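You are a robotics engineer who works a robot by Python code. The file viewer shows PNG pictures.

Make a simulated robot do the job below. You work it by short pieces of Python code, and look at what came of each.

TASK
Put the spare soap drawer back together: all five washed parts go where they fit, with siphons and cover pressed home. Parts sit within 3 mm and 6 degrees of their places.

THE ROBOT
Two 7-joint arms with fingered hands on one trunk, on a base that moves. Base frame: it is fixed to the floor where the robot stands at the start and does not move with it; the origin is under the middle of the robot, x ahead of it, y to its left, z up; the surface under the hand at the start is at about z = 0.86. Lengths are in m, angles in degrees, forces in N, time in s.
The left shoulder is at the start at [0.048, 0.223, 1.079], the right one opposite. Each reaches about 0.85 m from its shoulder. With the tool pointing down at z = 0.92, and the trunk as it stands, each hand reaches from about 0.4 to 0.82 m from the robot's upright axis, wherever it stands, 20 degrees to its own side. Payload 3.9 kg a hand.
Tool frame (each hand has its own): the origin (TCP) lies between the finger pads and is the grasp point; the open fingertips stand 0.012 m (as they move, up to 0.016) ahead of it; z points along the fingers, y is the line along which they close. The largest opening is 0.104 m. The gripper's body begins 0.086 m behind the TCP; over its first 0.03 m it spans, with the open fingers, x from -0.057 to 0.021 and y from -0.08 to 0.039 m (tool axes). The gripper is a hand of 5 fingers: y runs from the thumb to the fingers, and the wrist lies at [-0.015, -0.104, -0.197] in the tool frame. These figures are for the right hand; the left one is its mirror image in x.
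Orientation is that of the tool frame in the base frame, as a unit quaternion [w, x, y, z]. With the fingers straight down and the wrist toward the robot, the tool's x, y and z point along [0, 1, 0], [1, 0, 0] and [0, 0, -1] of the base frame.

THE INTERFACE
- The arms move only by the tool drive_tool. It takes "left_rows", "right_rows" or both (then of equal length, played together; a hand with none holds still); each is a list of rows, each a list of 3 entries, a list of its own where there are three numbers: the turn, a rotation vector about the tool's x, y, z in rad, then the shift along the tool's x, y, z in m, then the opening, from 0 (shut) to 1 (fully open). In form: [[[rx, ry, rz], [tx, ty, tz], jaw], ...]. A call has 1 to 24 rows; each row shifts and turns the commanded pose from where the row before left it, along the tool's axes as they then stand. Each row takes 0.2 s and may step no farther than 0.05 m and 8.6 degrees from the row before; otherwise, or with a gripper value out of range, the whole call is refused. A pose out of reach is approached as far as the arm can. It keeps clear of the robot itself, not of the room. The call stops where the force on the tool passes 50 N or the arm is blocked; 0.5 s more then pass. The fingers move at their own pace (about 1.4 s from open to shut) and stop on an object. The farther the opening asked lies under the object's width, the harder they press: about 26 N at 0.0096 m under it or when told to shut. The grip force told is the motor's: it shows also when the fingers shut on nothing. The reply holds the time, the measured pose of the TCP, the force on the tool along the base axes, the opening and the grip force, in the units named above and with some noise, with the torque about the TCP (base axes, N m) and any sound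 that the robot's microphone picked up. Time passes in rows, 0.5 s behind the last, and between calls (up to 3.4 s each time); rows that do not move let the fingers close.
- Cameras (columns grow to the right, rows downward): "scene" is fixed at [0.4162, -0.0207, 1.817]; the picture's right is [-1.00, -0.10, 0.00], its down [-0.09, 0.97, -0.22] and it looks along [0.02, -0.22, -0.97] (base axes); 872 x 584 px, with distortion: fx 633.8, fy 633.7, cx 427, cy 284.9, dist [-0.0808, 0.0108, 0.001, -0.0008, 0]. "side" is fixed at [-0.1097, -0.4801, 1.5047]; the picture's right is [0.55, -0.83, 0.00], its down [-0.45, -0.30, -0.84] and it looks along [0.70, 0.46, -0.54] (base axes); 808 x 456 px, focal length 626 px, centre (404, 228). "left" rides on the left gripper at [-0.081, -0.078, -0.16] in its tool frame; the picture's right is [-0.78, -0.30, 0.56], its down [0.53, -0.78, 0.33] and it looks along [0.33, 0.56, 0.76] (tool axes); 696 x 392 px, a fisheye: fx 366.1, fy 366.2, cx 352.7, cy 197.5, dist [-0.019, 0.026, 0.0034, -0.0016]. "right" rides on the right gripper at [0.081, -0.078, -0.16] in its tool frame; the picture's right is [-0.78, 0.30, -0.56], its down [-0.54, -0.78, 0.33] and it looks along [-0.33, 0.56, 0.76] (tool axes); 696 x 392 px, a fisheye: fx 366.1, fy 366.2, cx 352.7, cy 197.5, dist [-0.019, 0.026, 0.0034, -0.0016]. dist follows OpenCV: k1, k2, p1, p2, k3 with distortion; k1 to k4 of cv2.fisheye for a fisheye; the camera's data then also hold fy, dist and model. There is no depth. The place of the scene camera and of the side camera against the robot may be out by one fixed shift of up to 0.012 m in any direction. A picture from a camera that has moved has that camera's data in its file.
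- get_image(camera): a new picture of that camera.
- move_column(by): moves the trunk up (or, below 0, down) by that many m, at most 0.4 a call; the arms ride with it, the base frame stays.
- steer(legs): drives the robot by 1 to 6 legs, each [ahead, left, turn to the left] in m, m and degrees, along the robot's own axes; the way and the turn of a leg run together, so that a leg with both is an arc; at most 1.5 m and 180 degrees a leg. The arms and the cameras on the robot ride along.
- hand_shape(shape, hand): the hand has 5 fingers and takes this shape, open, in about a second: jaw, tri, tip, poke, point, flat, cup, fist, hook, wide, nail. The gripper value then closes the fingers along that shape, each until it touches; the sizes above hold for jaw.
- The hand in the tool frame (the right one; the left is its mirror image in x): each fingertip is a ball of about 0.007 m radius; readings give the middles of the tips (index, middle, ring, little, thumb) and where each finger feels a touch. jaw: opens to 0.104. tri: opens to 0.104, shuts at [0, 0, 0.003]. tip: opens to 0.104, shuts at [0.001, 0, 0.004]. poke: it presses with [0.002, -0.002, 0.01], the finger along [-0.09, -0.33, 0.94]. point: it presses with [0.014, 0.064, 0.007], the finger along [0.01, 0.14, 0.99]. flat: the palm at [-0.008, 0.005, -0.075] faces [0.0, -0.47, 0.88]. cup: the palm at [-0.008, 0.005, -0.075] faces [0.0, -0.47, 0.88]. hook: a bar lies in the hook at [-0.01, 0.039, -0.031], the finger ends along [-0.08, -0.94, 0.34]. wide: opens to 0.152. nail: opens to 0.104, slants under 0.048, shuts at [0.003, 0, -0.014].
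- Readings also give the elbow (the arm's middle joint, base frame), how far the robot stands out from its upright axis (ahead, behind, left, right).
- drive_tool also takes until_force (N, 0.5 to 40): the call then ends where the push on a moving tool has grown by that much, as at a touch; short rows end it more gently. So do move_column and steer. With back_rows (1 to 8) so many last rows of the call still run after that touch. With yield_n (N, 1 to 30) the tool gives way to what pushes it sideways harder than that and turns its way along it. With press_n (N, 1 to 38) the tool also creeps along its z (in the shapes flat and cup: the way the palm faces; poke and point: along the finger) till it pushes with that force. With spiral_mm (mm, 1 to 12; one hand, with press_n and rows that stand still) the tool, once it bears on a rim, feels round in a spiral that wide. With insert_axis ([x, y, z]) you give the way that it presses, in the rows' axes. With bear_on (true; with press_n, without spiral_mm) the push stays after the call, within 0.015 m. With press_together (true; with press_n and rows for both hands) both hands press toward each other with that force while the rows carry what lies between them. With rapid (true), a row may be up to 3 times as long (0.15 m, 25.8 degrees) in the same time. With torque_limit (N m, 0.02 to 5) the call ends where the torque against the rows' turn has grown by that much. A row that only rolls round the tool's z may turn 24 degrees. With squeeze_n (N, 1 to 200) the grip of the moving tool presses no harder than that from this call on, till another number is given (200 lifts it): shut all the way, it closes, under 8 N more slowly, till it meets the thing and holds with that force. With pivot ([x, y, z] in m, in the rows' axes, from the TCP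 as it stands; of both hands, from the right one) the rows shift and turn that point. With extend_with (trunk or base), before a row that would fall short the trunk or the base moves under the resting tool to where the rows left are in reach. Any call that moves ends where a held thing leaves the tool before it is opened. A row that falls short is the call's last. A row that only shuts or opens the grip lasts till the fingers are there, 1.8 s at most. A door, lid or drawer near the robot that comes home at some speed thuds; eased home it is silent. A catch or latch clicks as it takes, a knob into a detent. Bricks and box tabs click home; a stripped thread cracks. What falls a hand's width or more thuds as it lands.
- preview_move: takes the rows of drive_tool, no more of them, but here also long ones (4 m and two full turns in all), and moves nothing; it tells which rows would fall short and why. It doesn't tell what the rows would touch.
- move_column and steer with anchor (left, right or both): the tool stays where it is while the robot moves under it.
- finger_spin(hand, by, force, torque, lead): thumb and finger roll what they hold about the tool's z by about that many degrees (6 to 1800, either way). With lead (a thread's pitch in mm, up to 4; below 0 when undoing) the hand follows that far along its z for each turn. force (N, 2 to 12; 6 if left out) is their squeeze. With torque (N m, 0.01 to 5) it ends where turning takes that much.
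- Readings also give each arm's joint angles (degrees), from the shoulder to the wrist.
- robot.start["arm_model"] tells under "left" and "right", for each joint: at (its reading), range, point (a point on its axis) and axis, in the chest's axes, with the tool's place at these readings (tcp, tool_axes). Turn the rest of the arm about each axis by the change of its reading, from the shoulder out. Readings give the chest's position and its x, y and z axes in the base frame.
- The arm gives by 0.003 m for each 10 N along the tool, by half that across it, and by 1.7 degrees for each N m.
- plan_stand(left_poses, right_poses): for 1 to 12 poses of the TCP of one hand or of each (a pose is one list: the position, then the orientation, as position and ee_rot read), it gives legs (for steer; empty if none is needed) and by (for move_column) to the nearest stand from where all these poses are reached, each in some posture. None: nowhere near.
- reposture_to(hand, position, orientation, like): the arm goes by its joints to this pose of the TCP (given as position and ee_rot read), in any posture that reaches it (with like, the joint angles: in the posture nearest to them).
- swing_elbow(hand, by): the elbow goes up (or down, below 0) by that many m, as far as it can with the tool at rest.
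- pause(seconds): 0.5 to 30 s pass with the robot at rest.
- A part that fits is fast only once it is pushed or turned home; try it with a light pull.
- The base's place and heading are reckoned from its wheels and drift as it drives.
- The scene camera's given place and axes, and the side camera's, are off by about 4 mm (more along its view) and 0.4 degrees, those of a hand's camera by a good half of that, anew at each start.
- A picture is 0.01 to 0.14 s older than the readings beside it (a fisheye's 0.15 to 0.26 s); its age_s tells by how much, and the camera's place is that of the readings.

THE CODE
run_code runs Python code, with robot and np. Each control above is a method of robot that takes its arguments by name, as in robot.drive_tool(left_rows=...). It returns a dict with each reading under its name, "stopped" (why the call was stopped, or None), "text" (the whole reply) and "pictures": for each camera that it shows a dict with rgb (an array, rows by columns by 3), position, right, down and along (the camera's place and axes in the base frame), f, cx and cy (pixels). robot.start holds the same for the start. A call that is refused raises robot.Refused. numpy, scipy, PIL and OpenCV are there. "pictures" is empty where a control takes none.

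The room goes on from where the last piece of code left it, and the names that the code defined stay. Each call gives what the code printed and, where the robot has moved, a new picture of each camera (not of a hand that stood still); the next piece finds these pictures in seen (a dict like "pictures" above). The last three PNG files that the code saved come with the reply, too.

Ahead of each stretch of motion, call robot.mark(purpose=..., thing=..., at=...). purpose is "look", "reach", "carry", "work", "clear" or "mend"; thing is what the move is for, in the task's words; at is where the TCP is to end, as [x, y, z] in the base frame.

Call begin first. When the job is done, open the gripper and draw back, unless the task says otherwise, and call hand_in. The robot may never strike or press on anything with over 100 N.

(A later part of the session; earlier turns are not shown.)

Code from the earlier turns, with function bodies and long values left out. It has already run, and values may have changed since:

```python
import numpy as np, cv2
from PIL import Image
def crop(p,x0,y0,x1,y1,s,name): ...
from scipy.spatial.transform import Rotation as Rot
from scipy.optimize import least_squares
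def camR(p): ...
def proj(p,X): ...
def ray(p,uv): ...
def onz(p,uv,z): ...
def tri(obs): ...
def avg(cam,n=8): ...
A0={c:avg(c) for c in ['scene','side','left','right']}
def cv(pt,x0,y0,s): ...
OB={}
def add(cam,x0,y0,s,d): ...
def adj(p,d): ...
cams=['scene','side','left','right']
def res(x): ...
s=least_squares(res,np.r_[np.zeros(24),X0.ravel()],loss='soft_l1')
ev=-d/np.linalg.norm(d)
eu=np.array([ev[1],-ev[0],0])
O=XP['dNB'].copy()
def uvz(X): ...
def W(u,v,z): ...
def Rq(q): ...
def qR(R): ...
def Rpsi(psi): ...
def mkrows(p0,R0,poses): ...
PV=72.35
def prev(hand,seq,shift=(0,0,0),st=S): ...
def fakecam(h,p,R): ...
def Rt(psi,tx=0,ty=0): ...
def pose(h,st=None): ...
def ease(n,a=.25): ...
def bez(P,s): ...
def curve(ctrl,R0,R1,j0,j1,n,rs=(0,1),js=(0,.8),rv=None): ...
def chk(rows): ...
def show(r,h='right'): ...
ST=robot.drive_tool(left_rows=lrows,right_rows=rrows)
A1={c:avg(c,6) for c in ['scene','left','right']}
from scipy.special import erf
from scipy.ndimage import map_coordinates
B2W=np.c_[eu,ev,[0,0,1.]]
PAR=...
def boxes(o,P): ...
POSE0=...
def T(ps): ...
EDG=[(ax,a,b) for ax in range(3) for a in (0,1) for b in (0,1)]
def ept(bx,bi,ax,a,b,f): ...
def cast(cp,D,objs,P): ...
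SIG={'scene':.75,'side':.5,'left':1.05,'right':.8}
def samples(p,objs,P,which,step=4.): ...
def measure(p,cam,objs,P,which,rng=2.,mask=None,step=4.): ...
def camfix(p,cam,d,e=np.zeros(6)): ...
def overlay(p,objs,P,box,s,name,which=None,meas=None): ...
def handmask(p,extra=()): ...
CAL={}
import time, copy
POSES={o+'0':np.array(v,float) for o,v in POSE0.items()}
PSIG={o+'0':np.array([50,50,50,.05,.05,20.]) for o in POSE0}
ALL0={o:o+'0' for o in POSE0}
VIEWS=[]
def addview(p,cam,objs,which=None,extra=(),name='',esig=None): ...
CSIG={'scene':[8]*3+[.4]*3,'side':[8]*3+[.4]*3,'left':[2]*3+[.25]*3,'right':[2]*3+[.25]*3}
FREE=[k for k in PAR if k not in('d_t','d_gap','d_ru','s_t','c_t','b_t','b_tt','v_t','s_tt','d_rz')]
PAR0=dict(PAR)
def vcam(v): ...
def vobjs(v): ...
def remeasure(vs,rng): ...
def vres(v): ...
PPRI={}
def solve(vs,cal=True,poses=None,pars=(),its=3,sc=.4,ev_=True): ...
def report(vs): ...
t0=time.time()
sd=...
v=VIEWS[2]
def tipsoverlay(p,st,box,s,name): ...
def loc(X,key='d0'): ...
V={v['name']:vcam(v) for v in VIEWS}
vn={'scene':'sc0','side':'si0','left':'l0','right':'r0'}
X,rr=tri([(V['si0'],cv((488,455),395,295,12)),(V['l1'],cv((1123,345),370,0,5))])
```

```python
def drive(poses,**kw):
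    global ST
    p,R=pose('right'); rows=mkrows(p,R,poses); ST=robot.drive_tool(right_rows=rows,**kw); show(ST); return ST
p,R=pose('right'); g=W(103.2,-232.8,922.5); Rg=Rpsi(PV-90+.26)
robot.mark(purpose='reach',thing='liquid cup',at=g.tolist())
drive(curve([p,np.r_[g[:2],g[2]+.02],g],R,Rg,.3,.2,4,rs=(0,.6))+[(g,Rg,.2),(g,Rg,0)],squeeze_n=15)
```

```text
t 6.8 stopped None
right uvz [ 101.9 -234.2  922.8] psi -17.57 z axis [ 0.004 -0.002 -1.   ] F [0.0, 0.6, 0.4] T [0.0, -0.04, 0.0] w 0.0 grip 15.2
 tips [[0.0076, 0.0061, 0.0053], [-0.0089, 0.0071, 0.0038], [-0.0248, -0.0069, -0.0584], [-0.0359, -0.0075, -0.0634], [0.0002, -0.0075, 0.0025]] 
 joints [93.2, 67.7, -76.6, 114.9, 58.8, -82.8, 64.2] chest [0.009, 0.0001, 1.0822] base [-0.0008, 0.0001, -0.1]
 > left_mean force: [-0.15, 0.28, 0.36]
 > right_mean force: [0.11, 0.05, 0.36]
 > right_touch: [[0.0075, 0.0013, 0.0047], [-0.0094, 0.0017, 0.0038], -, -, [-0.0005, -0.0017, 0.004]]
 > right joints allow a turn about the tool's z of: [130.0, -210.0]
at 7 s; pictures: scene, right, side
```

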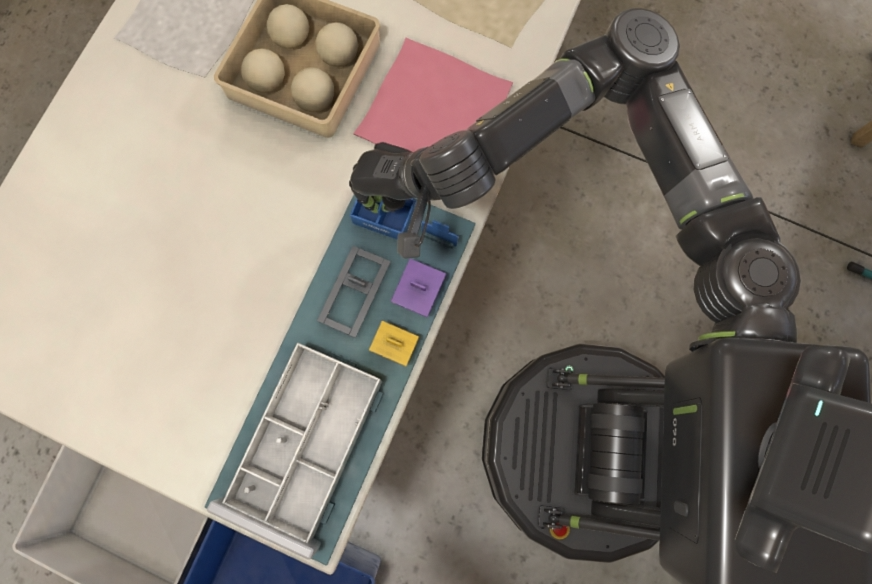

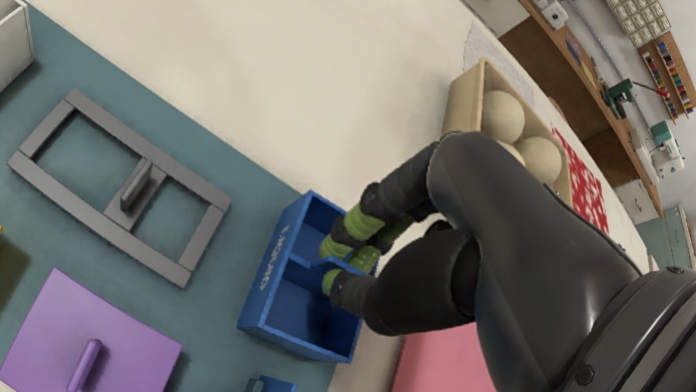

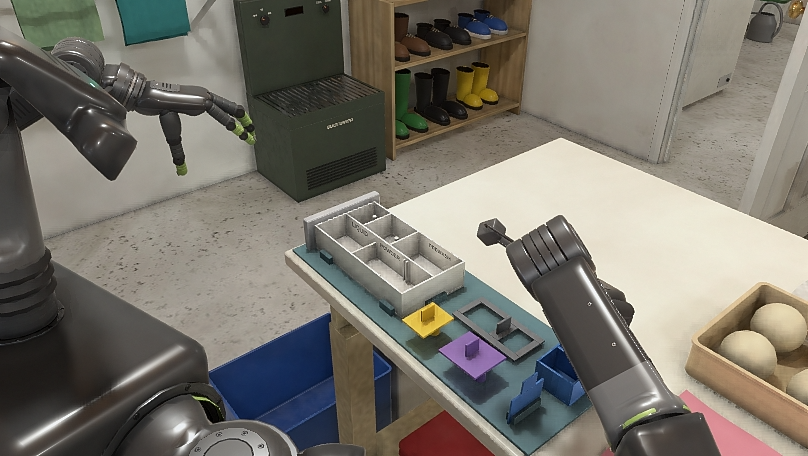

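```python
A2=avg('right',4); addview(A2,'right',ALL0,which=['p','c'],name='r2')
def DW(u,v,z,key='d0'): R,t=T(POSES[key]); return t+R@np.array([u,v,z])/1000
def toPose(R,t): return np.r_[(t-O)@B2W*1000,np.degrees(Rot.from_matrix(B2W.T@R).as_rotvec())]
p,R=pose('right'); Ro,to=T(POSES['b0']); INH=(R.T@Ro,R.T@(to-p)); print('in hand',INH[1]*1000)
def handfor(Rob,tob): Rh=Rob@INH[0].T; return tob-Rh@INH[1],Rh
Rd=T(POSES['d0'])[0]
Rb=Rd@Rot.from_euler('z',90,degrees=True).as_matrix()
g,Rg=handfor(Rb,DW(PAR['d_m']/2,(PAR['d_x']+PAR['d_l'])/2,PAR['b_h']+15)); print(uvz(g))
path=curve([p,p+[0,0,.10],p+[0,0,.13],g+[0,0,.03]-ev*.1,g+[0,0,.03]-ev*.01,g],R,Rg,0,0,18,rs=(.1,.88))
print(np.array([uvz(q[0])[0] for q in path])); rows=mkrows(p,R,path); print(chk(rows)); pv=robot.preview_move(right_rows=rows)['text']; print(pv)
if pv.startswith('every'):
    robot.mark(purpose='carry',thing='liquid cup',at=(g-[0,0,.063]).tolist()); drive(path)
```

```text
in hand [ 1.231   0.8272 14.9976]
[[ 30.6 194.7 987.9]]
[[ 101.9 -234.2  931.8]
 [ 101.8 -233.7  948.3]
 [ 100.9 -229.7  972.1]
 [  97.3 -212.2  997.9]
 [  91.2 -182.2 1013. ]
 [  84.6 -149.4 1020.4]
 [  78.1 -115.9 1024. ]
 [  71.7  -82.2 1025.5]
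 [  65.5  -48.4 1025.6]
 [  59.5  -14.7 1024.8]
 [  53.6   19.1 1023.1]
 [  48.1   52.9 1020.8]
 [  42.8   86.7 1017.7]
 [  38.   120.4 1013.7]
 [  34.   151.6 1008.6]
 [  31.7  174.9 1002.6]
 [  30.7  189.6  995.1]
 [  30.6  194.7  987.9]]
(np.float64(0.03432119870316391), np.float64(7.818463784067701))
every row is in reach
right fingertips at the last pose, as now bent (base frame): [[0.569, 0.108, 0.985], [0.585, 0.104, 0.986], [0.596, 0.085, 1.048], [0.606, 0.081, 1.054], [0.572, 0.092, 0.987]]
t 11.5 stopped None
right uvz [ 31.3 192.8 990.9] psi 72.51 z axis [ 0.0043  0.0014 -1.    ] F [-1.1, -0.3, 0.7] T [-0.02, 0.0, 0.01] w 0.0 grip 15.3
 tips [[0.007, 0.0032, 0.0046], [-0.0099, 0.0035, 0.0018], [-0.0261, -0.0042, -0.0645], [-0.0385, -0.0058, -0.0717], [-0.0005, -0.0017, 0.0017]] 
 joints [98.8, 4.9, -69.0, 61.5, 91.4, -73.3, -17.2] chest [0.0098, 0.0022, 1.0827] base [-0.0008, 0.0001, -0.1]
 > right joints allow a turn about the tool's z of: [120.0, -30.0]
at 11 s; pictures: scene, right, side
```

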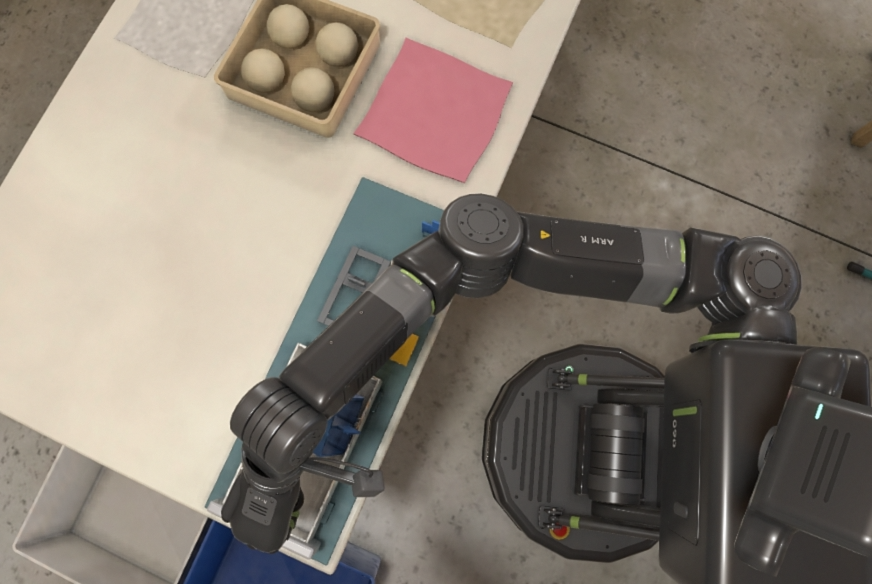

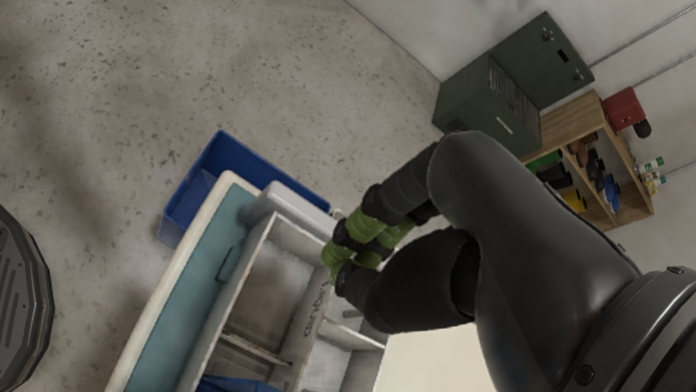

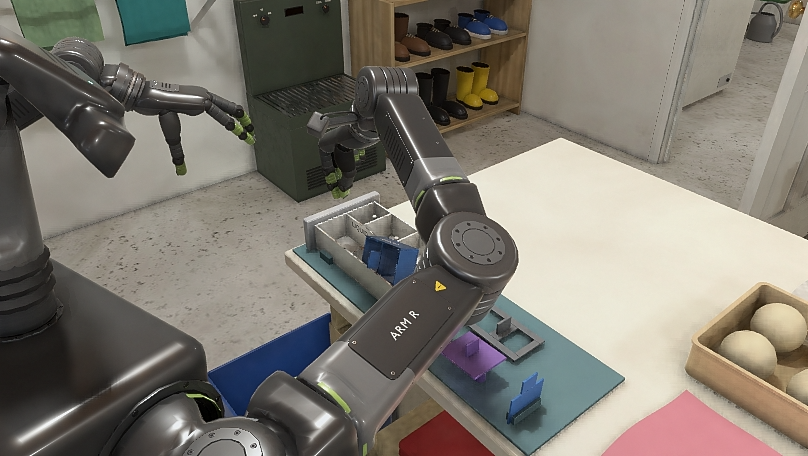

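```python
print(ST['text'])
A3={c:avg(c,6) for c in ['scene','side','left','right']}
crop(A3['left'],370,0,660,280,5,'a.png')
crop(A3['side'],300,180,460,320,9,'b.png')
crop(A3['scene'],260,330,420,500,8,'c.png')
```

```text
time_s: 11.5
left_position: [0.4691, 0.2619, 1.06]
left_ee_rot: [0.157, 0.892, 0.418, 0.074]
left_ft_force: [-0.1, 0.7, 0.1]
left_ft_torque: [0.0, 0.02, -0.02]
left_width: 0.1035
left_finger_force: 0.2
left_shape: jaw
left_fingertips: [[-0.006, 0.0575, 0.0029], [0.0111, 0.0584, 0.0041], [0.0286, 0.0604, -0.0005], [0.0429, 0.0565, -0.0191], [-0.0003, -0.0583, 0.002]]
left_joint angles: [83.8, 77.3, -47.8, 117.1, 99.6, -59.8, 1.4]
left_elbow: [0.1337, 0.5369, 1.0715]
right_position: [0.5747, 0.0978, 0.9909]
right_ee_rot: [0.002, 0.152, 0.988, 0.001]
right_ft_force: [-1.1, -0.3, 0.7]
right_ft_torque: [-0.02, 0.0, 0.01]
right_width: 0.0
right_finger_force: 15.3
right_shape: tri
right_fingertips: [[0.007, 0.0032, 0.0046], [-0.0099, 0.0035, 0.0018], [-0.0261, -0.0042, -0.0645], [-0.0385, -0.0058, -0.0717], [-0.0005, -0.0017, 0.0017]]
right_joint angles: [98.8, 4.9, -69.0, 61.5, 91.4, -73.3, -17.2]
right_elbow: [0.3775, -0.234, 1.0941]
right joints allow a turn about the tool's z of: [120.0, -30.0]
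trunk travel left (down, up): [-0.2, 0.191]
robot x, y, heading: [-0.0008, 0.0001, -0.1]
stands out: [0.641, 0.414, 0.614, 0.308]
chest position: [0.0098, 0.0022, 1.0827]
chest axes: [[0.9912, -0.0002, -0.1325], [0.0, 1.0, -0.0019], [0.1325, 0.0019, 0.9912]]
at 11 s; pictures: a.png, b.png, c.png
```

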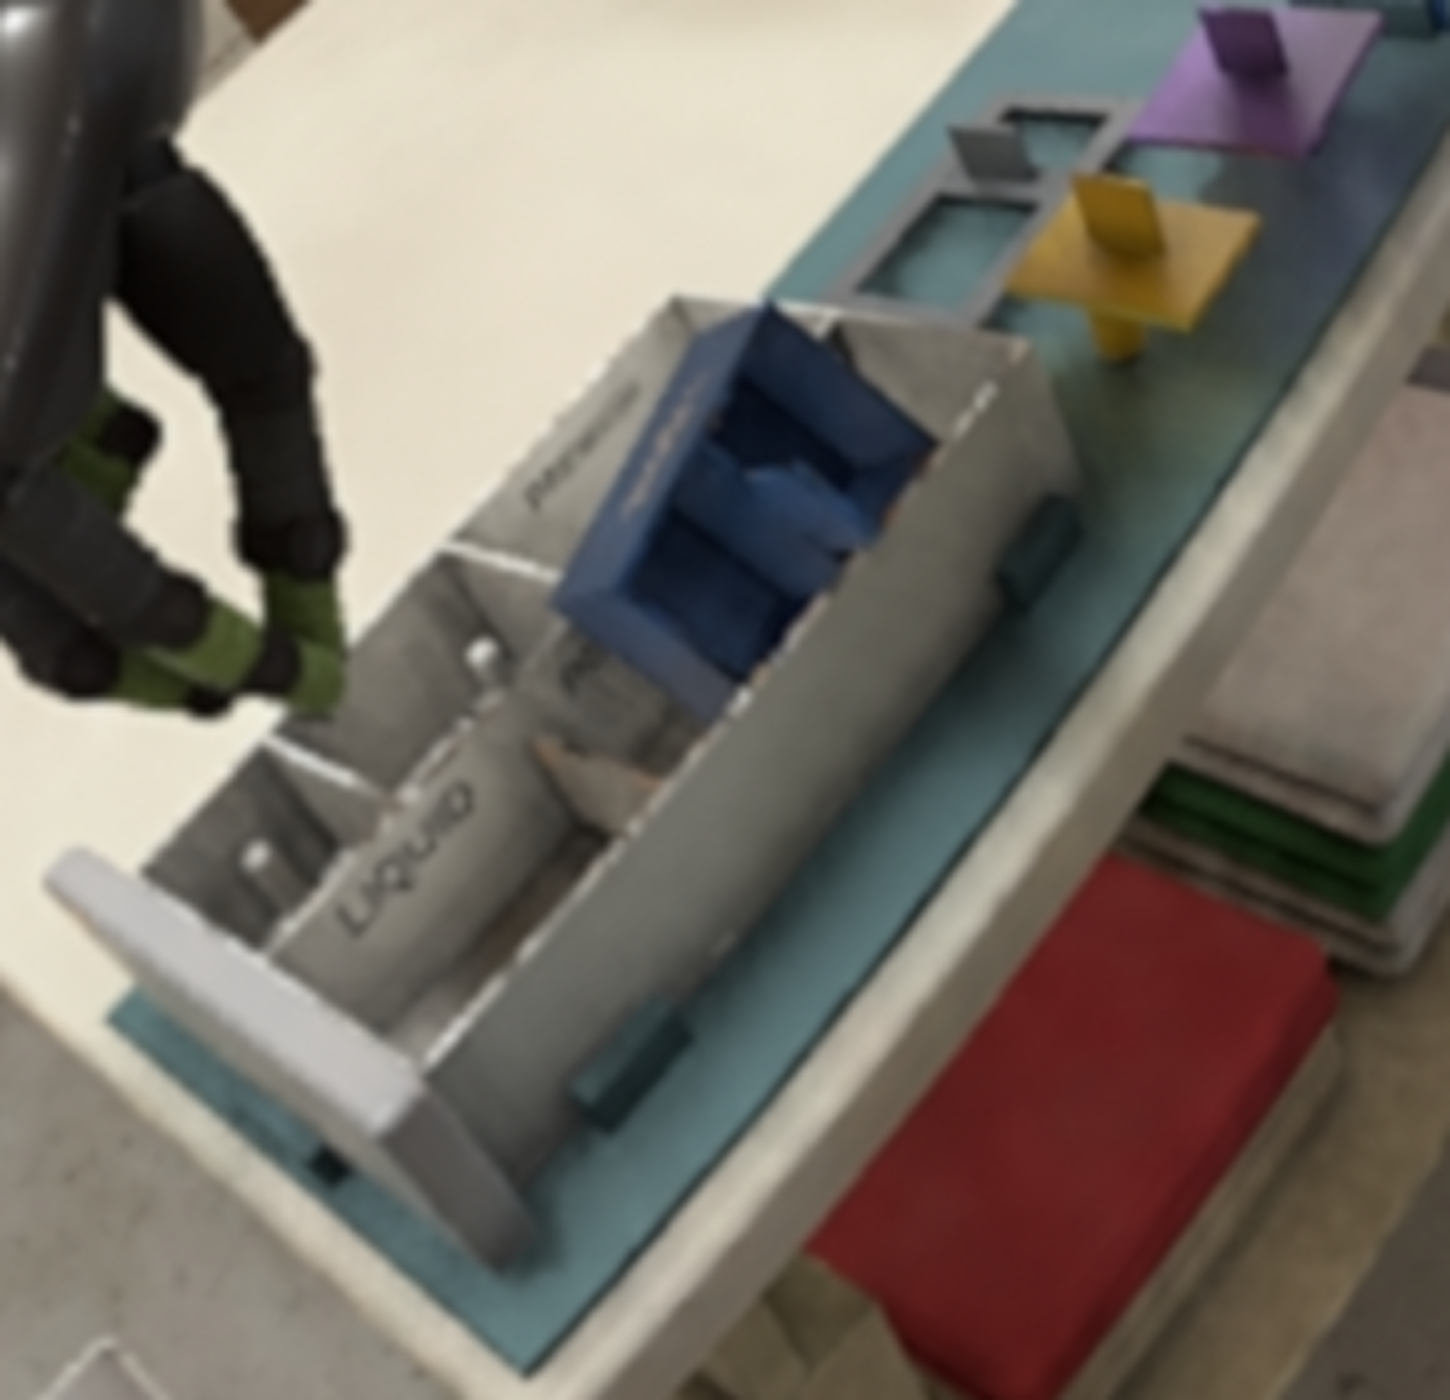

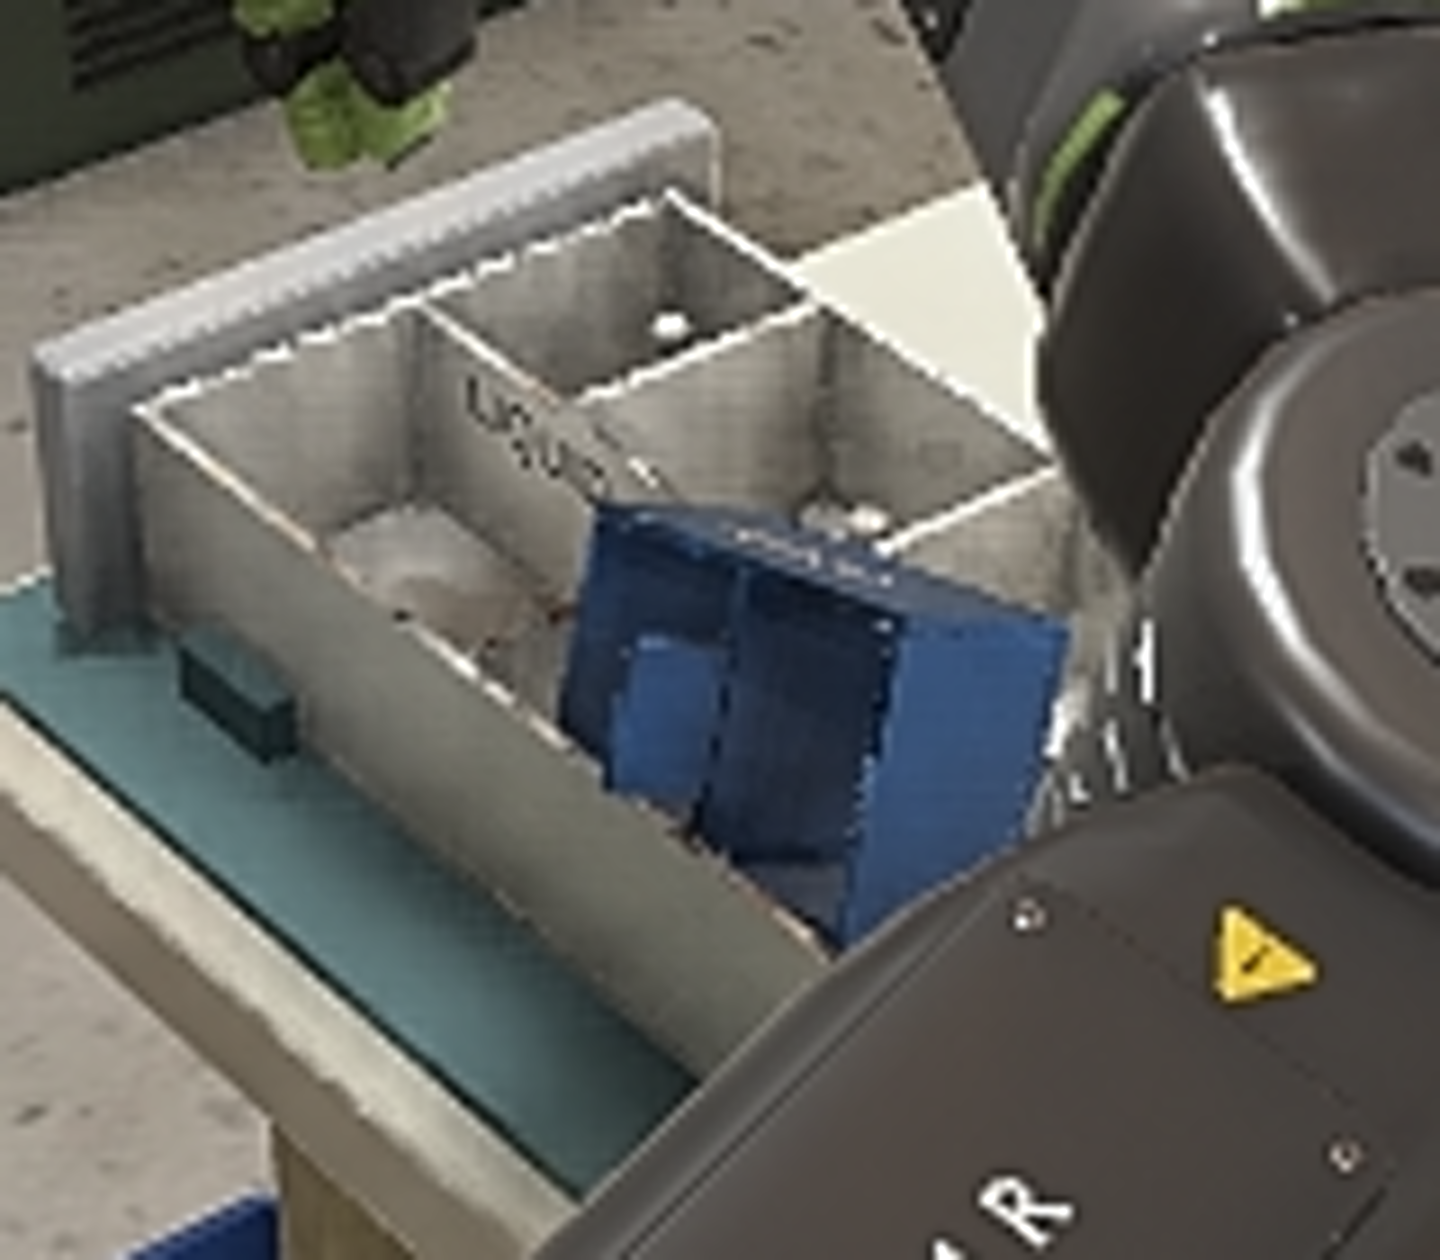

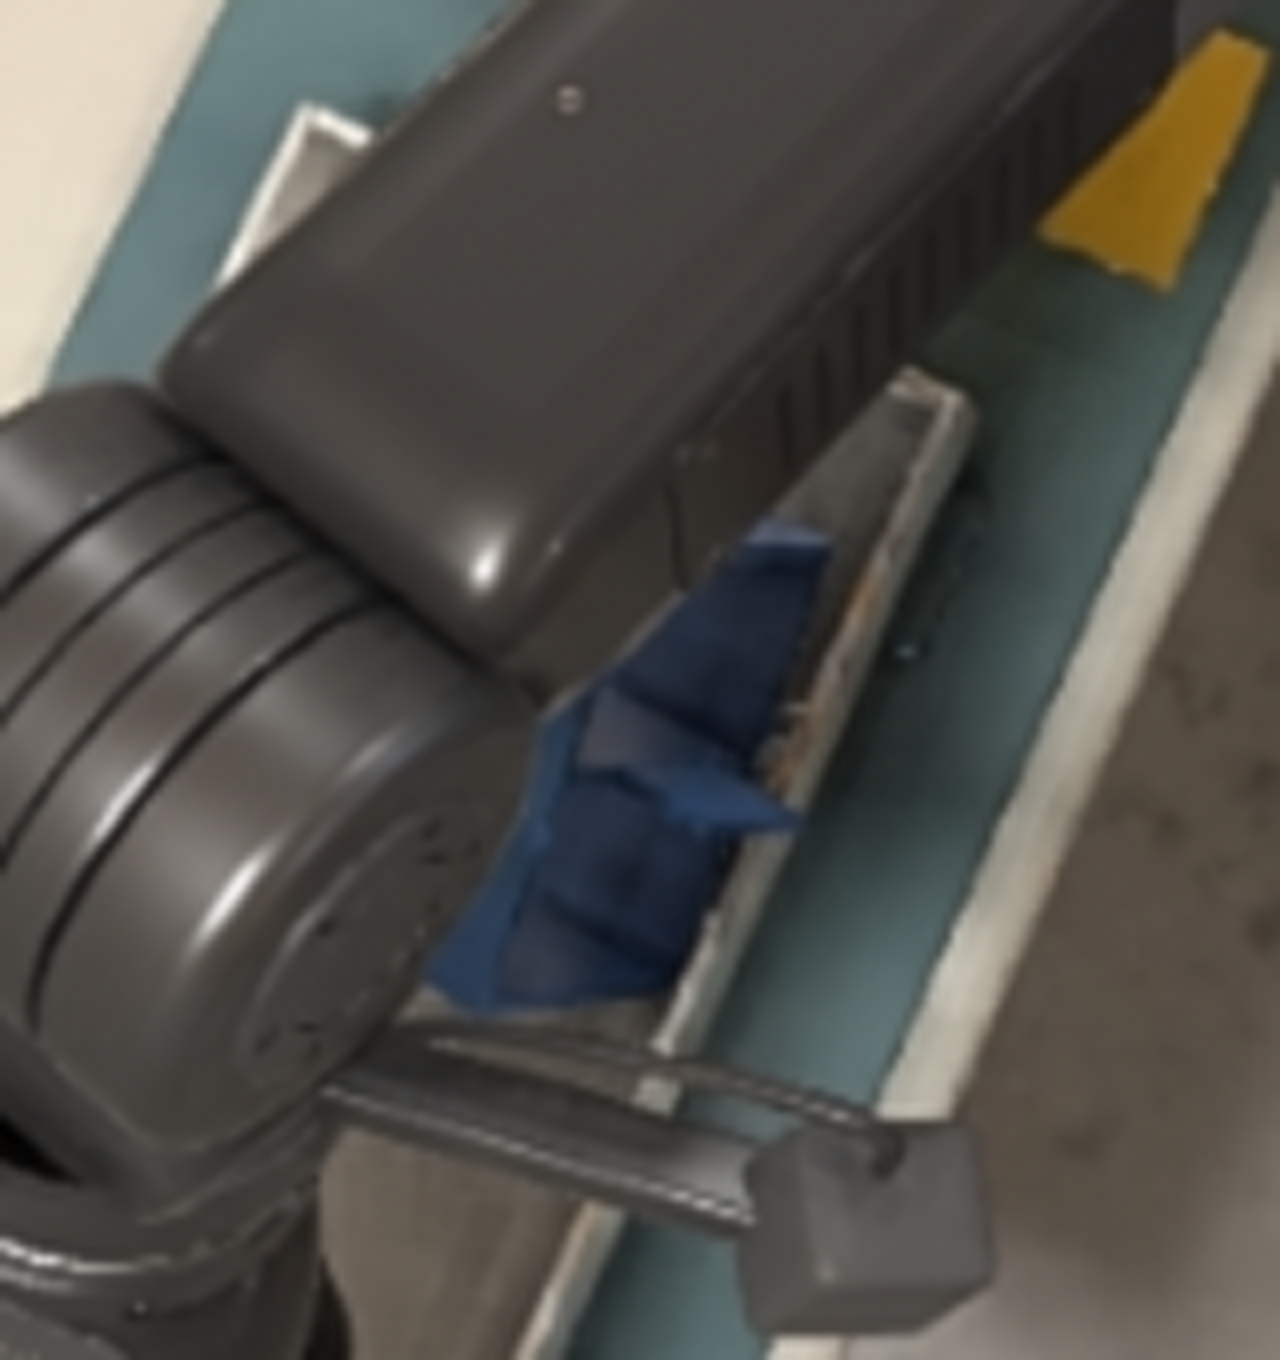

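```python
PAR['d_s']=64.9; 
POSES['bg']=POSES['b0'].copy(); PSIG['bg']=np.array([50,50,50,20,20,20.])
v=VIEWS[-1]; v['objs']['b']='bg'; v['which']=['p','c','b']
for rng,sc in [(4,1.5),(3,.8),(1.5,.4)]:
    remeasure([v],rng); sd=solve([v],cal=False,poses=['bg'],sc=sc)
report([v]); print(np.round(POSES['bg'],2),np.round(POSES['b0'],2))
overlay(vcam(v),vobjs(v),PAR,(220,170,420,380),7,'a.png')
# fallen cup from picked corners
V3={c:camfix(A3[c],c,CAL[c]) for c in A3}
w,l,h=PAR['b_w']/2,PAR['b_l']/2,PAR['b_h']
pk=[('side',cv((597,503),300,180,9),(w,-l,0)),('side',cv((897,622),300,180,9),(-w,-l,0)),('side',cv((1070,622),300,180,9),(-w,-l,-h)),
    ('left',cv((772,303),370,0,5),(-w,-l,0)),('left',cv((622,598),370,0,5),(w,-l,0)),('left',cv((550,600),370,0,5),(w,-l,-h)),
    ('scene',cv((490,1012),260,330,8),(w,-l,0)),('scene',cv((835,540),260,330,8),(-w,l,0))]
def rf(x):
    R,t=T(x); return np.concatenate([proj(V3[c],t+R@np.array(X)/1000)[0]-uv for c,uv,X in pk])
R0_=Rot.from_euler('y',-55,degrees=True)*Rot.from_euler('z',90,degrees=True)
sf=least_squares(rf,np.r_[25,75,920,np.degrees(R0_.as_rotvec())]); print(sf.x,np.round(sf.fun,1))
POSES['b1']=sf.x.copy(); PSIG['b1']=np.array([50,50,50,20,20,20.])
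ob={**ALL0,'b':'b1'}
vl=addview(A3['left'],'left',ob,name='l3',extra=[[(370,0),(440,0),(445,145),(370,145)]])
vs=addview(A3['side'],'side',ob,which=['d','b'],name='si3',extra=[[(365,322),(405,277),(418,262),(415,180),(600,180),(600,420),(365,420)],[(320,150),(360,150),(360,200),(320,200)]])
vc=addview(A3['scene'],'scene',ob,which=['b'],name='sc3',extra=[[(230,300),(420,300),(400,355),(330,420),(322,445),(305,460),(385,470),(385,500),(300,560),(220,560)]])
vr=addview(A3['right'],'right',ob,which=['d','b'],name='r3')
for rng,sc in [(3,1.),(2,.6),(1.5,.4)]:
    remeasure([vl,vs,vc,vr],rng); sd=solve([vl,vs,vc,vr],cal=False,poses=['b1'],sc=sc)
report([vl,vs,vc,vr]); print(np.round(POSES['b1'],2)); print(B2W.T@T(POSES['b1'])[0])
overlay(vcam(vl),vobjs(vl),PAR,(440,40,600,200),8,'b.png'); overlay(vcam(vr),vobjs(vr),PAR,(150,170,400,392),6,'c.png')
```

```text
r2 531 mad 0.31 [ 0.62  0.03 -0.17 -0.01 -0.01 -0.01]
[ 102.56 -233.06  907.07   -0.11    1.69    2.41] [ 102.79 -233.01  907.81    0.      0.      0.26]
[ 17.1959  81.959  924.8478 -60.6435 -45.8097  88.3058] [-0.3  0.4  0.4 -0.5  0.3 -0.5  1.6 -0.6  0.2 -0.5  0.3  0.9 -1.3  0.6 -0.4  0.2]
l3 403 mad 0.32 [-0.67  0.01 -0.32  0.05  0.08 -0.09]
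si3 200 mad 0.12 [ 0. -0.  0.  0. -0. -0.]
sc3 59 mad 0.39 [ 0.  0. -0.  0. -0.  0.]
r3 160 mad 0.47 [-0.97  1.36  0.56  0.13  0.04  0.09]
[ 16.79  82.62 926.02 -57.36 -45.69  88.95]
[[-0.0738 -0.4163 -0.9062]
 [ 0.9791 -0.203   0.0135]
 [-0.1895 -0.8863  0.4226]]
at 11 s; pictures: a.png, b.png, c.png
```

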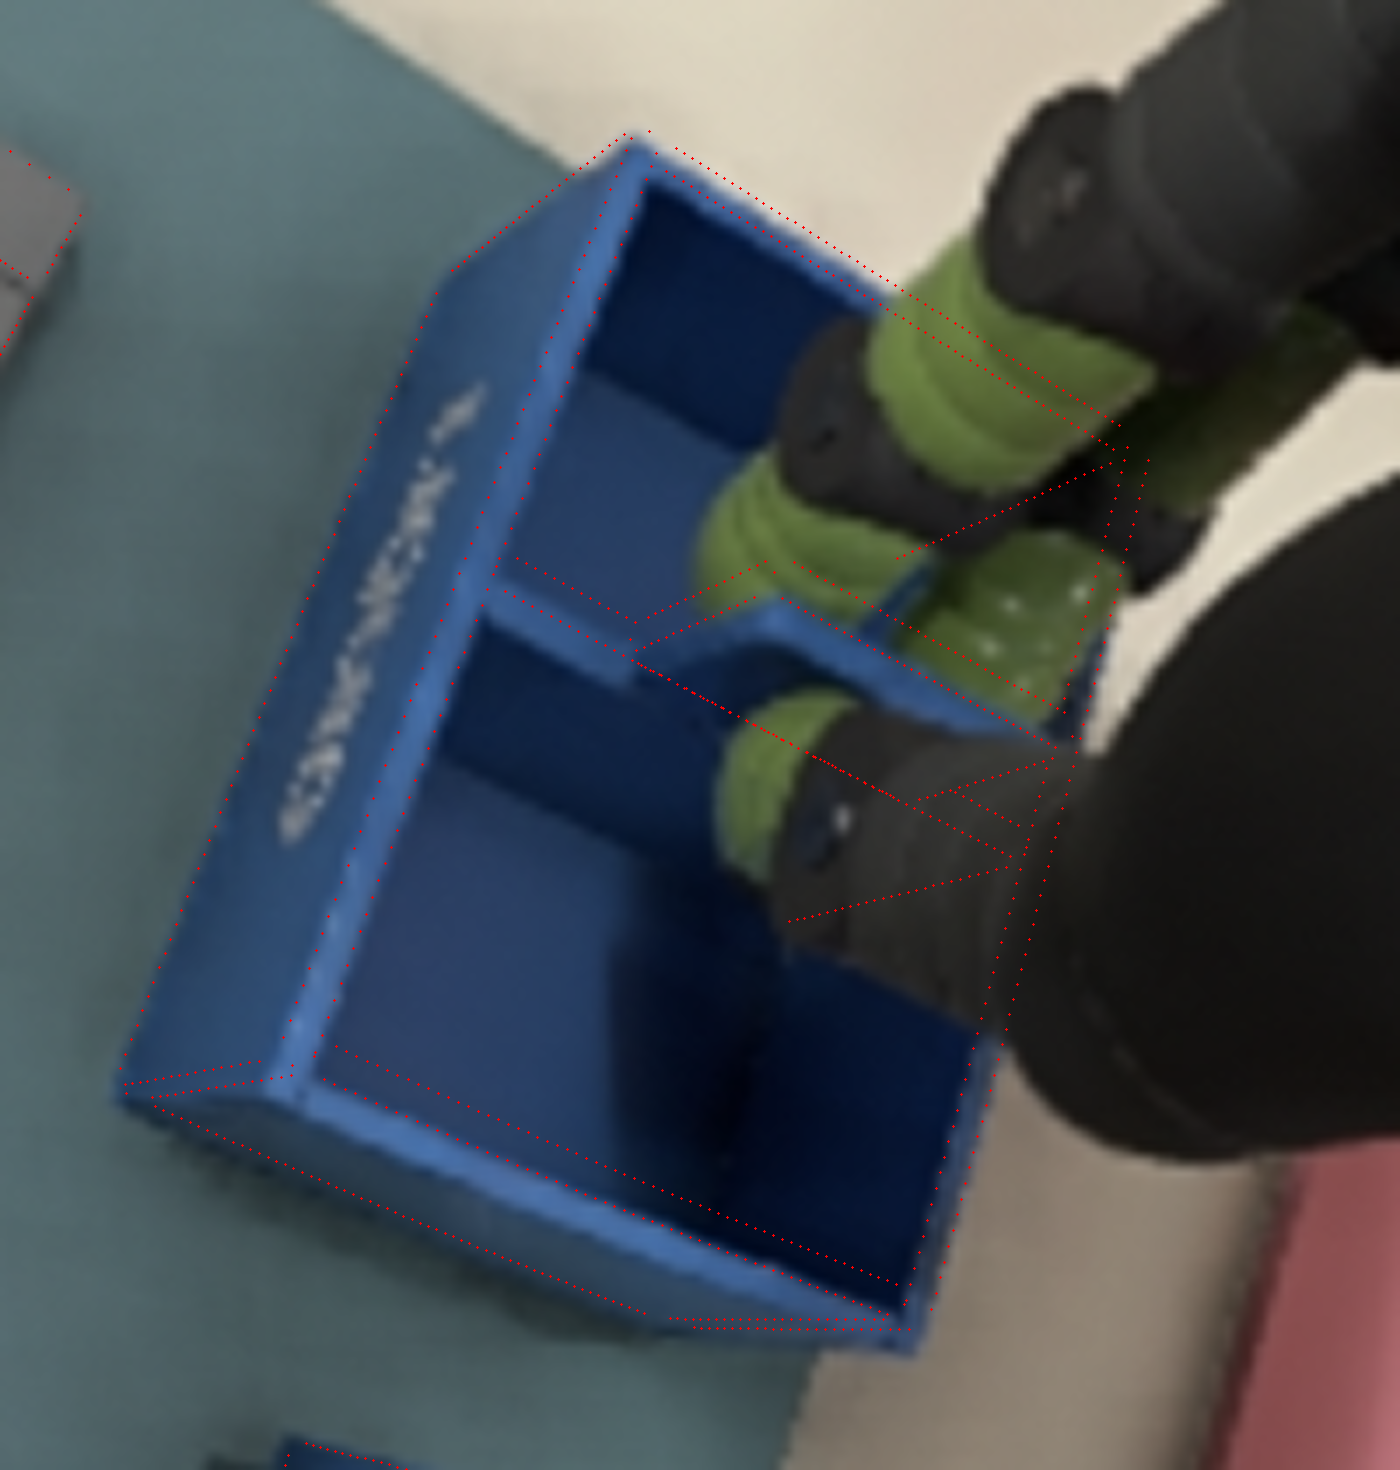

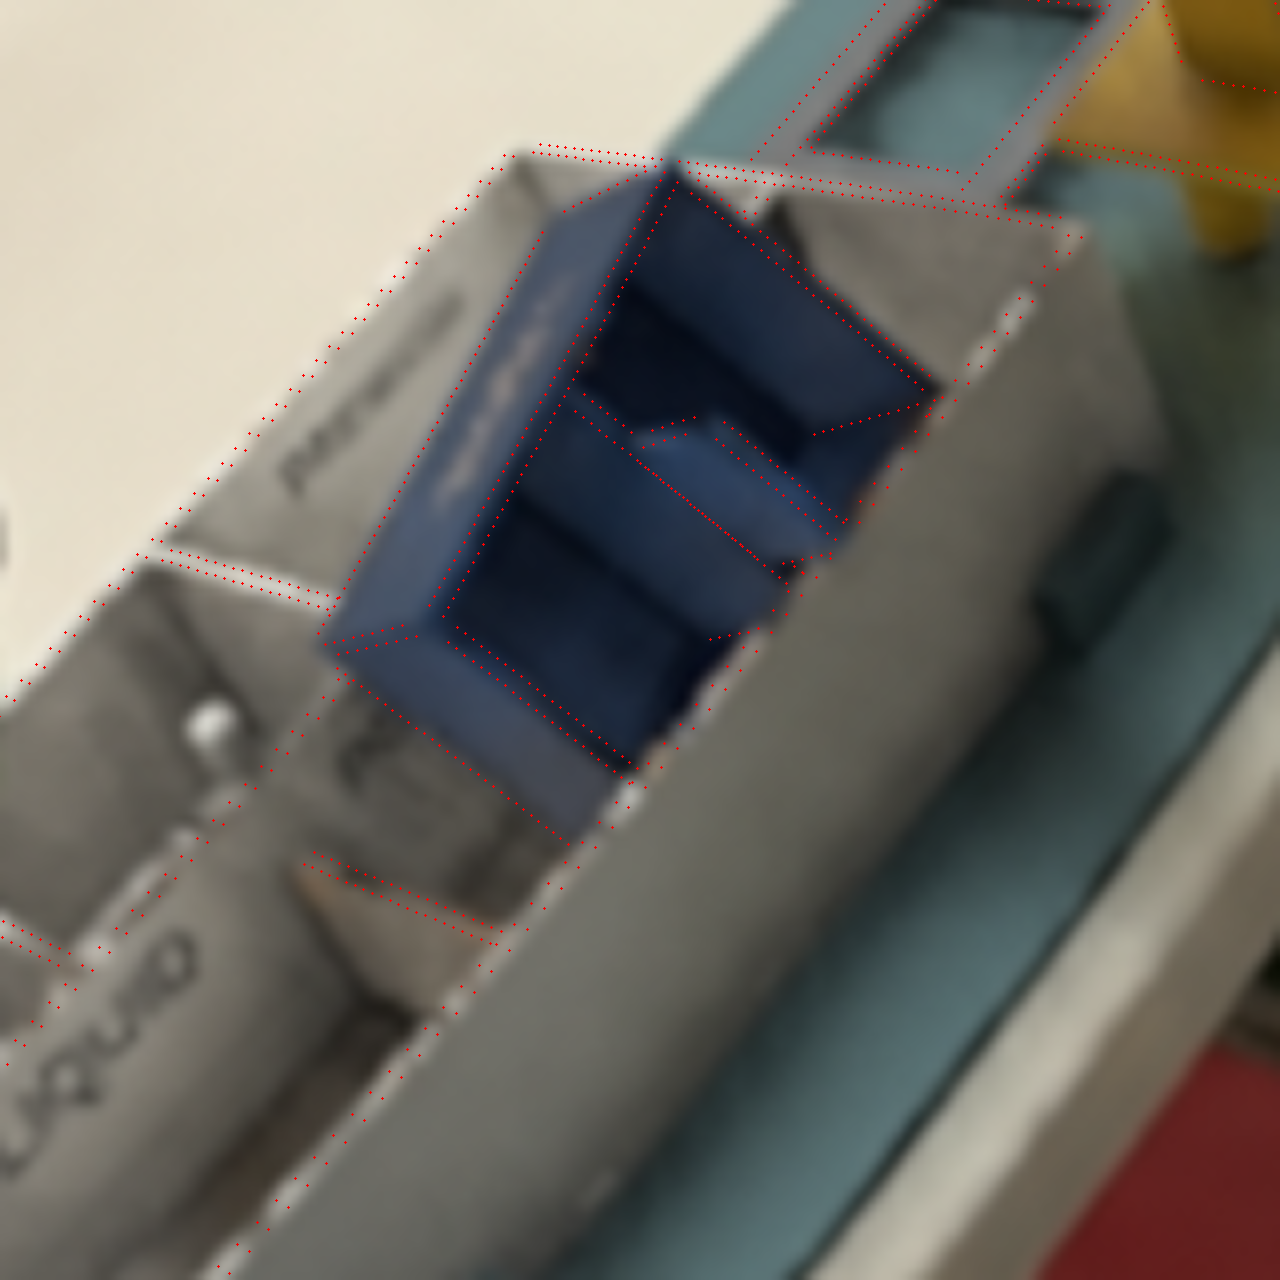

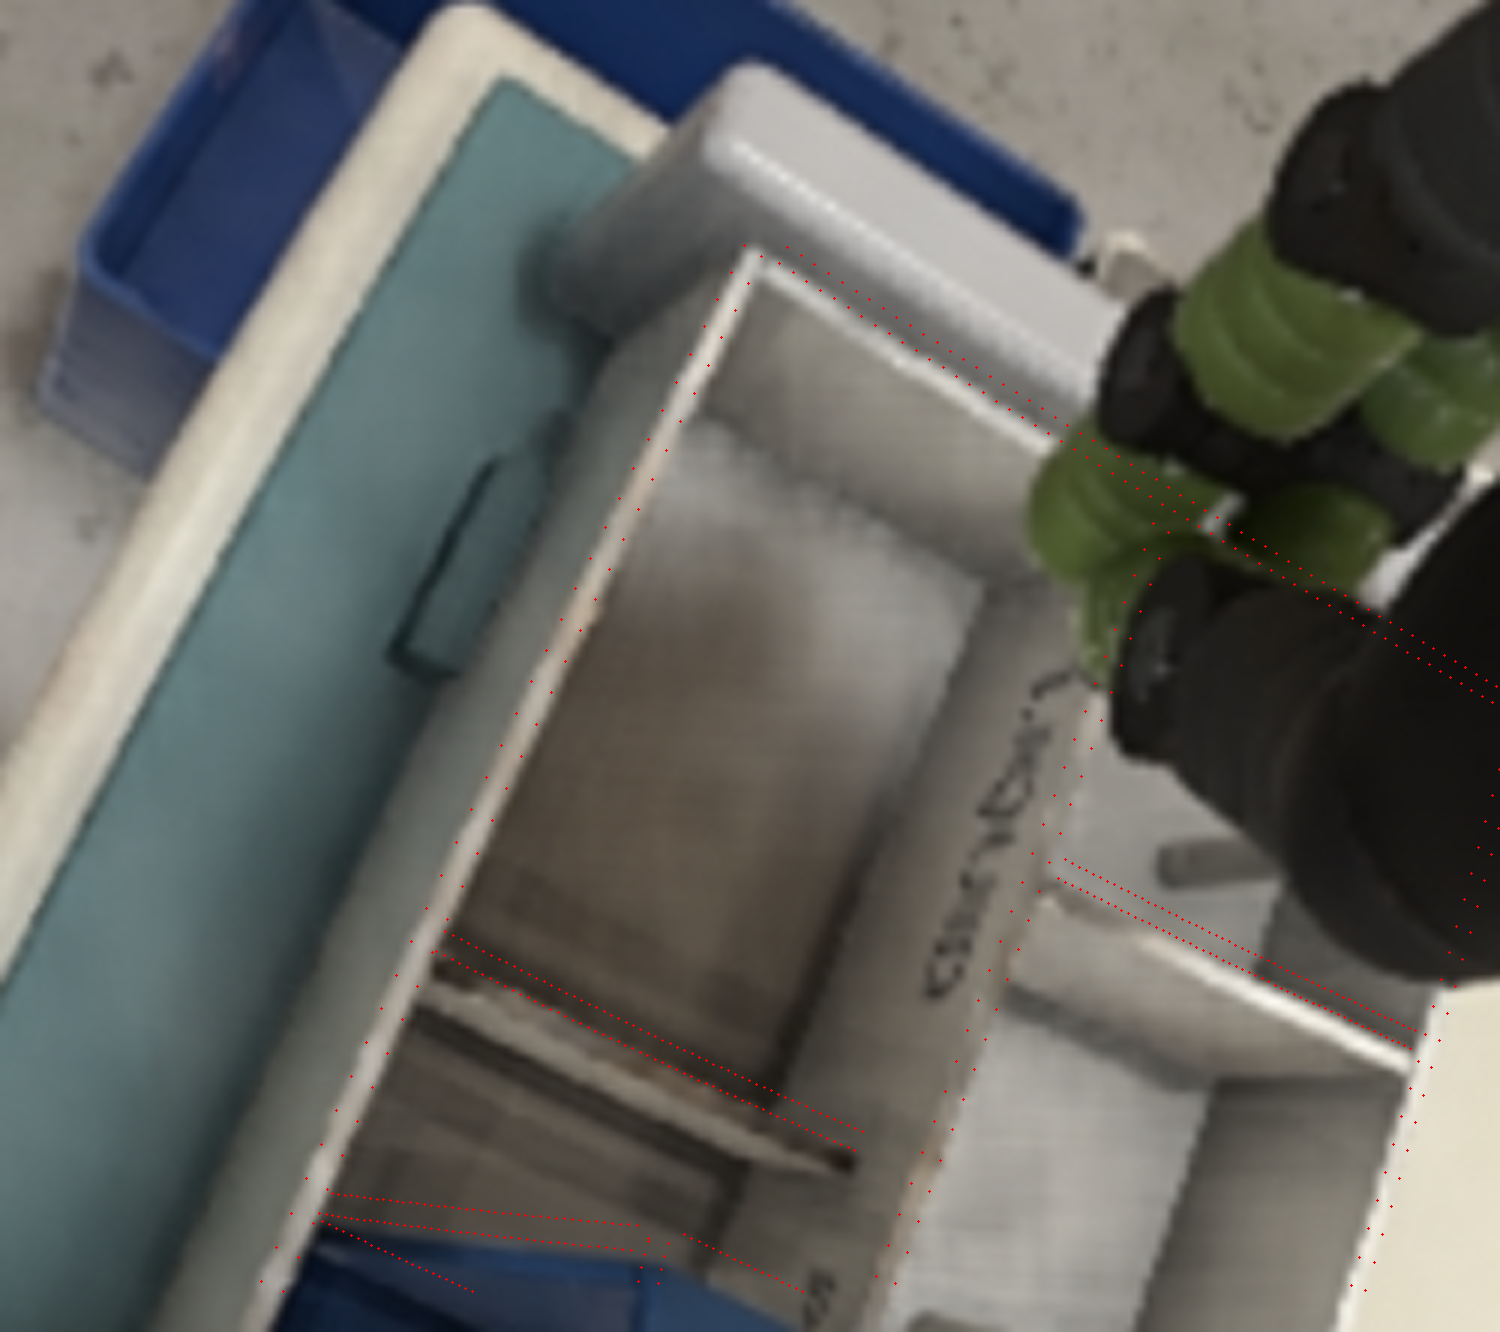

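```python
def init_e(v,pts):
    def f(e):
        p=camfix(v['p'],v['cam'],CAL[v['cam']],e)
        return np.r_[np.concatenate([proj(p,X)[0]-uv for X,uv in pts]),e[:3]/5,e[3:]/.3]
    s_=least_squares(f,np.zeros(6)); v['e']=s_.x; print(v['name'],np.round(s_.x,2),np.round(s_.fun[:-6],1))
vr['e']=np.zeros(6)
init_e(vr,[(DW(0,PAR['d_l'],0),cv((752,258),150,170,6)),(DW(PAR['d_m'],PAR['d_py'],0),cv((1040,895),150,170,6)),(DW(PAR['d_w'],PAR['d_py'],0),cv((1425,1065),150,170,6))])
v2=[v for v in VIEWS if v['name']=='r2'][0]
POSES['bg']=POSES['b0']+np.array([-2.5,0,0,0,0,2.])
for v in (v2,vr): 
    pass
remeasure([v2,vr],2.5)
for v in VIEWS:
    if v['cam'] in('left','right'): v['esig']=np.array([.6]*3+[.08]*3)
for rng,sc in [(2,.6),(1.5,.4),(1.5,.3)]:
    sd=solve(VIEWS,pars=FREE,sc=sc); remeasure([v2,vl,vs,vc,vr],rng)
sd=solve(VIEWS,pars=FREE,sc=.3)
def summary():
    report(VIEWS)
    for c in CAL: print(c,np.round(CAL[c],2),np.round([sd['c',c,i] for i in range(6)],2))
    for k in POSES: print(k,np.round(POSES[k],2))
summary(); print({k:round(float(v),2) for k,v in PAR.items()}); print(B2W.T@T(POSES['b1'])[0])
overlay(vcam(v2),vobjs(v2),PAR,(220,170,420,380),6,'a.png')
overlay(vcam(vs),vobjs(vs),PAR,(340,210,440,300),12,'b.png'); overlay(vcam(vr),vobjs(vr),PAR,(150,170,400,392),6,'c.png')
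```

```text
r3 [-0.7   5.38 -0.43  0.03 -0.05 -0.02] [-0.   0.6 -0.4 -1.7  0.6  1. ]
sc0 670 mad 0.08 [ 0.  0. -0.  0. -0.  0.]
sc1 664 mad 0.07 [-0. -0.  0. -0.  0. -0.]
si0 648 mad 0.11 [-0.  0. -0. -0.  0.  0.]
l0 695 mad 0.17 [-0.25 -0.34 -0.23 -0.05  0.05  0.02]
r0 500 mad 0.15 [-0.18  0.11 -0.03  0.02  0.03  0.01]
l1 426 mad 0.22 [ 0.8   0.11  0.57 -0.02 -0.1   0.07]
r1 681 mad 0.19 [-0.18 -0.24 -0.27 -0.03  0.01 -0.06]
r2 579 mad 0.20 [ 0.23 -0.14 -0.14 -0.01  0.   -0.01]
l3 400 mad 0.28 [-0.28 -0.   -0.13  0.04  0.02 -0.05]
si3 201 mad 0.13 [ 0. -0.  0.  0. -0. -0.]
sc3 57 mad 0.30 [-0. -0. -0. -0.  0. -0.]
r3 190 mad 0.20 [-0.14  0.46  0.3   0.02 -0.02  0.06]
scene [ 0.09  4.95 -6.74  0.14  0.19  0.25] [3.04 2.55 1.91 0.15 0.19 0.11]
side [ 1.35  3.53 -5.34  0.01  0.11 -0.  ] [1.92 1.85 2.41 0.09 0.13 0.13]
left [-1.74 -1.56  0.91 -0.15 -0.24 -0.1 ] [1.1  1.06 1.08 0.11 0.1  0.09]
right [ 0.06 -2.88  3.42 -0.14  0.15 -0.3 ] [0.91 0.85 1.07 0.11 0.1  0.1 ]
d0 [  0.77   1.78 918.52  -0.01  -0.     0.16]
y0 [  3.42 -54.57 906.01  -0.12  -2.29   0.33]
p0 [   4.09 -143.76  905.65   -1.06   -0.38    0.48]
c0 [  93.96 -105.95  877.77   -0.01    0.      0.03]
b0 [ 104.5  -233.83  908.42   -0.     -0.      0.23]
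v0 [   8.78 -236.93  910.93   -0.11    0.06    0.96]
bg [ 101.81 -233.79  908.6    -0.16   -0.6     3.14]
b1 [ 19.1   80.61 926.27 -57.84 -45.34  88.68]
{'d_w': 125.97, 'd_l': 236.5, 'd_m': 62.98, 'd_pw': 110.81, 'd_py': 185.66, 'd_x': 147.38, 'd_xz': -14.21, 'd_t': 2.5, 'd_s': 65.5, 'd_gap': 5.0, 'd_rz': -4.0, 'd_ru': 4.0, 'y_w': 58.06, 'y_l': 46.14, 'p_w': 57.54, 'p_l': 69.25, 's_t': 2.5, 's_tw': 22.87, 's_th': 21.59, 's_tt': 4.0, 'c_w': 62.21, 'c_l': 126.05, 'c_b': 9.35, 'c_x': -11.9, 'c_xw': 17.7, 'c_t': 2.0, 'c_tw': 27.52, 'c_th': 19.73, 'b_w': 84.37, 'b_l': 57.92, 'b_h': 39.52, 'b_t': 2.6, 'b_tw': 27.49, 'b_th': 22.08, 'b_tt': 3.0, 'v_w': 59.81, 'v_h': 46.64, 'v_t': 3.0, 'v_tw': 26.71, 'v_th': 23.02}
[[-0.066  -0.4151 -0.9074]
 [ 0.9786 -0.2045  0.0224]
 [-0.1949 -0.8865  0.4197]]
at 11 s; pictures: a.png, b.png, c.png
```

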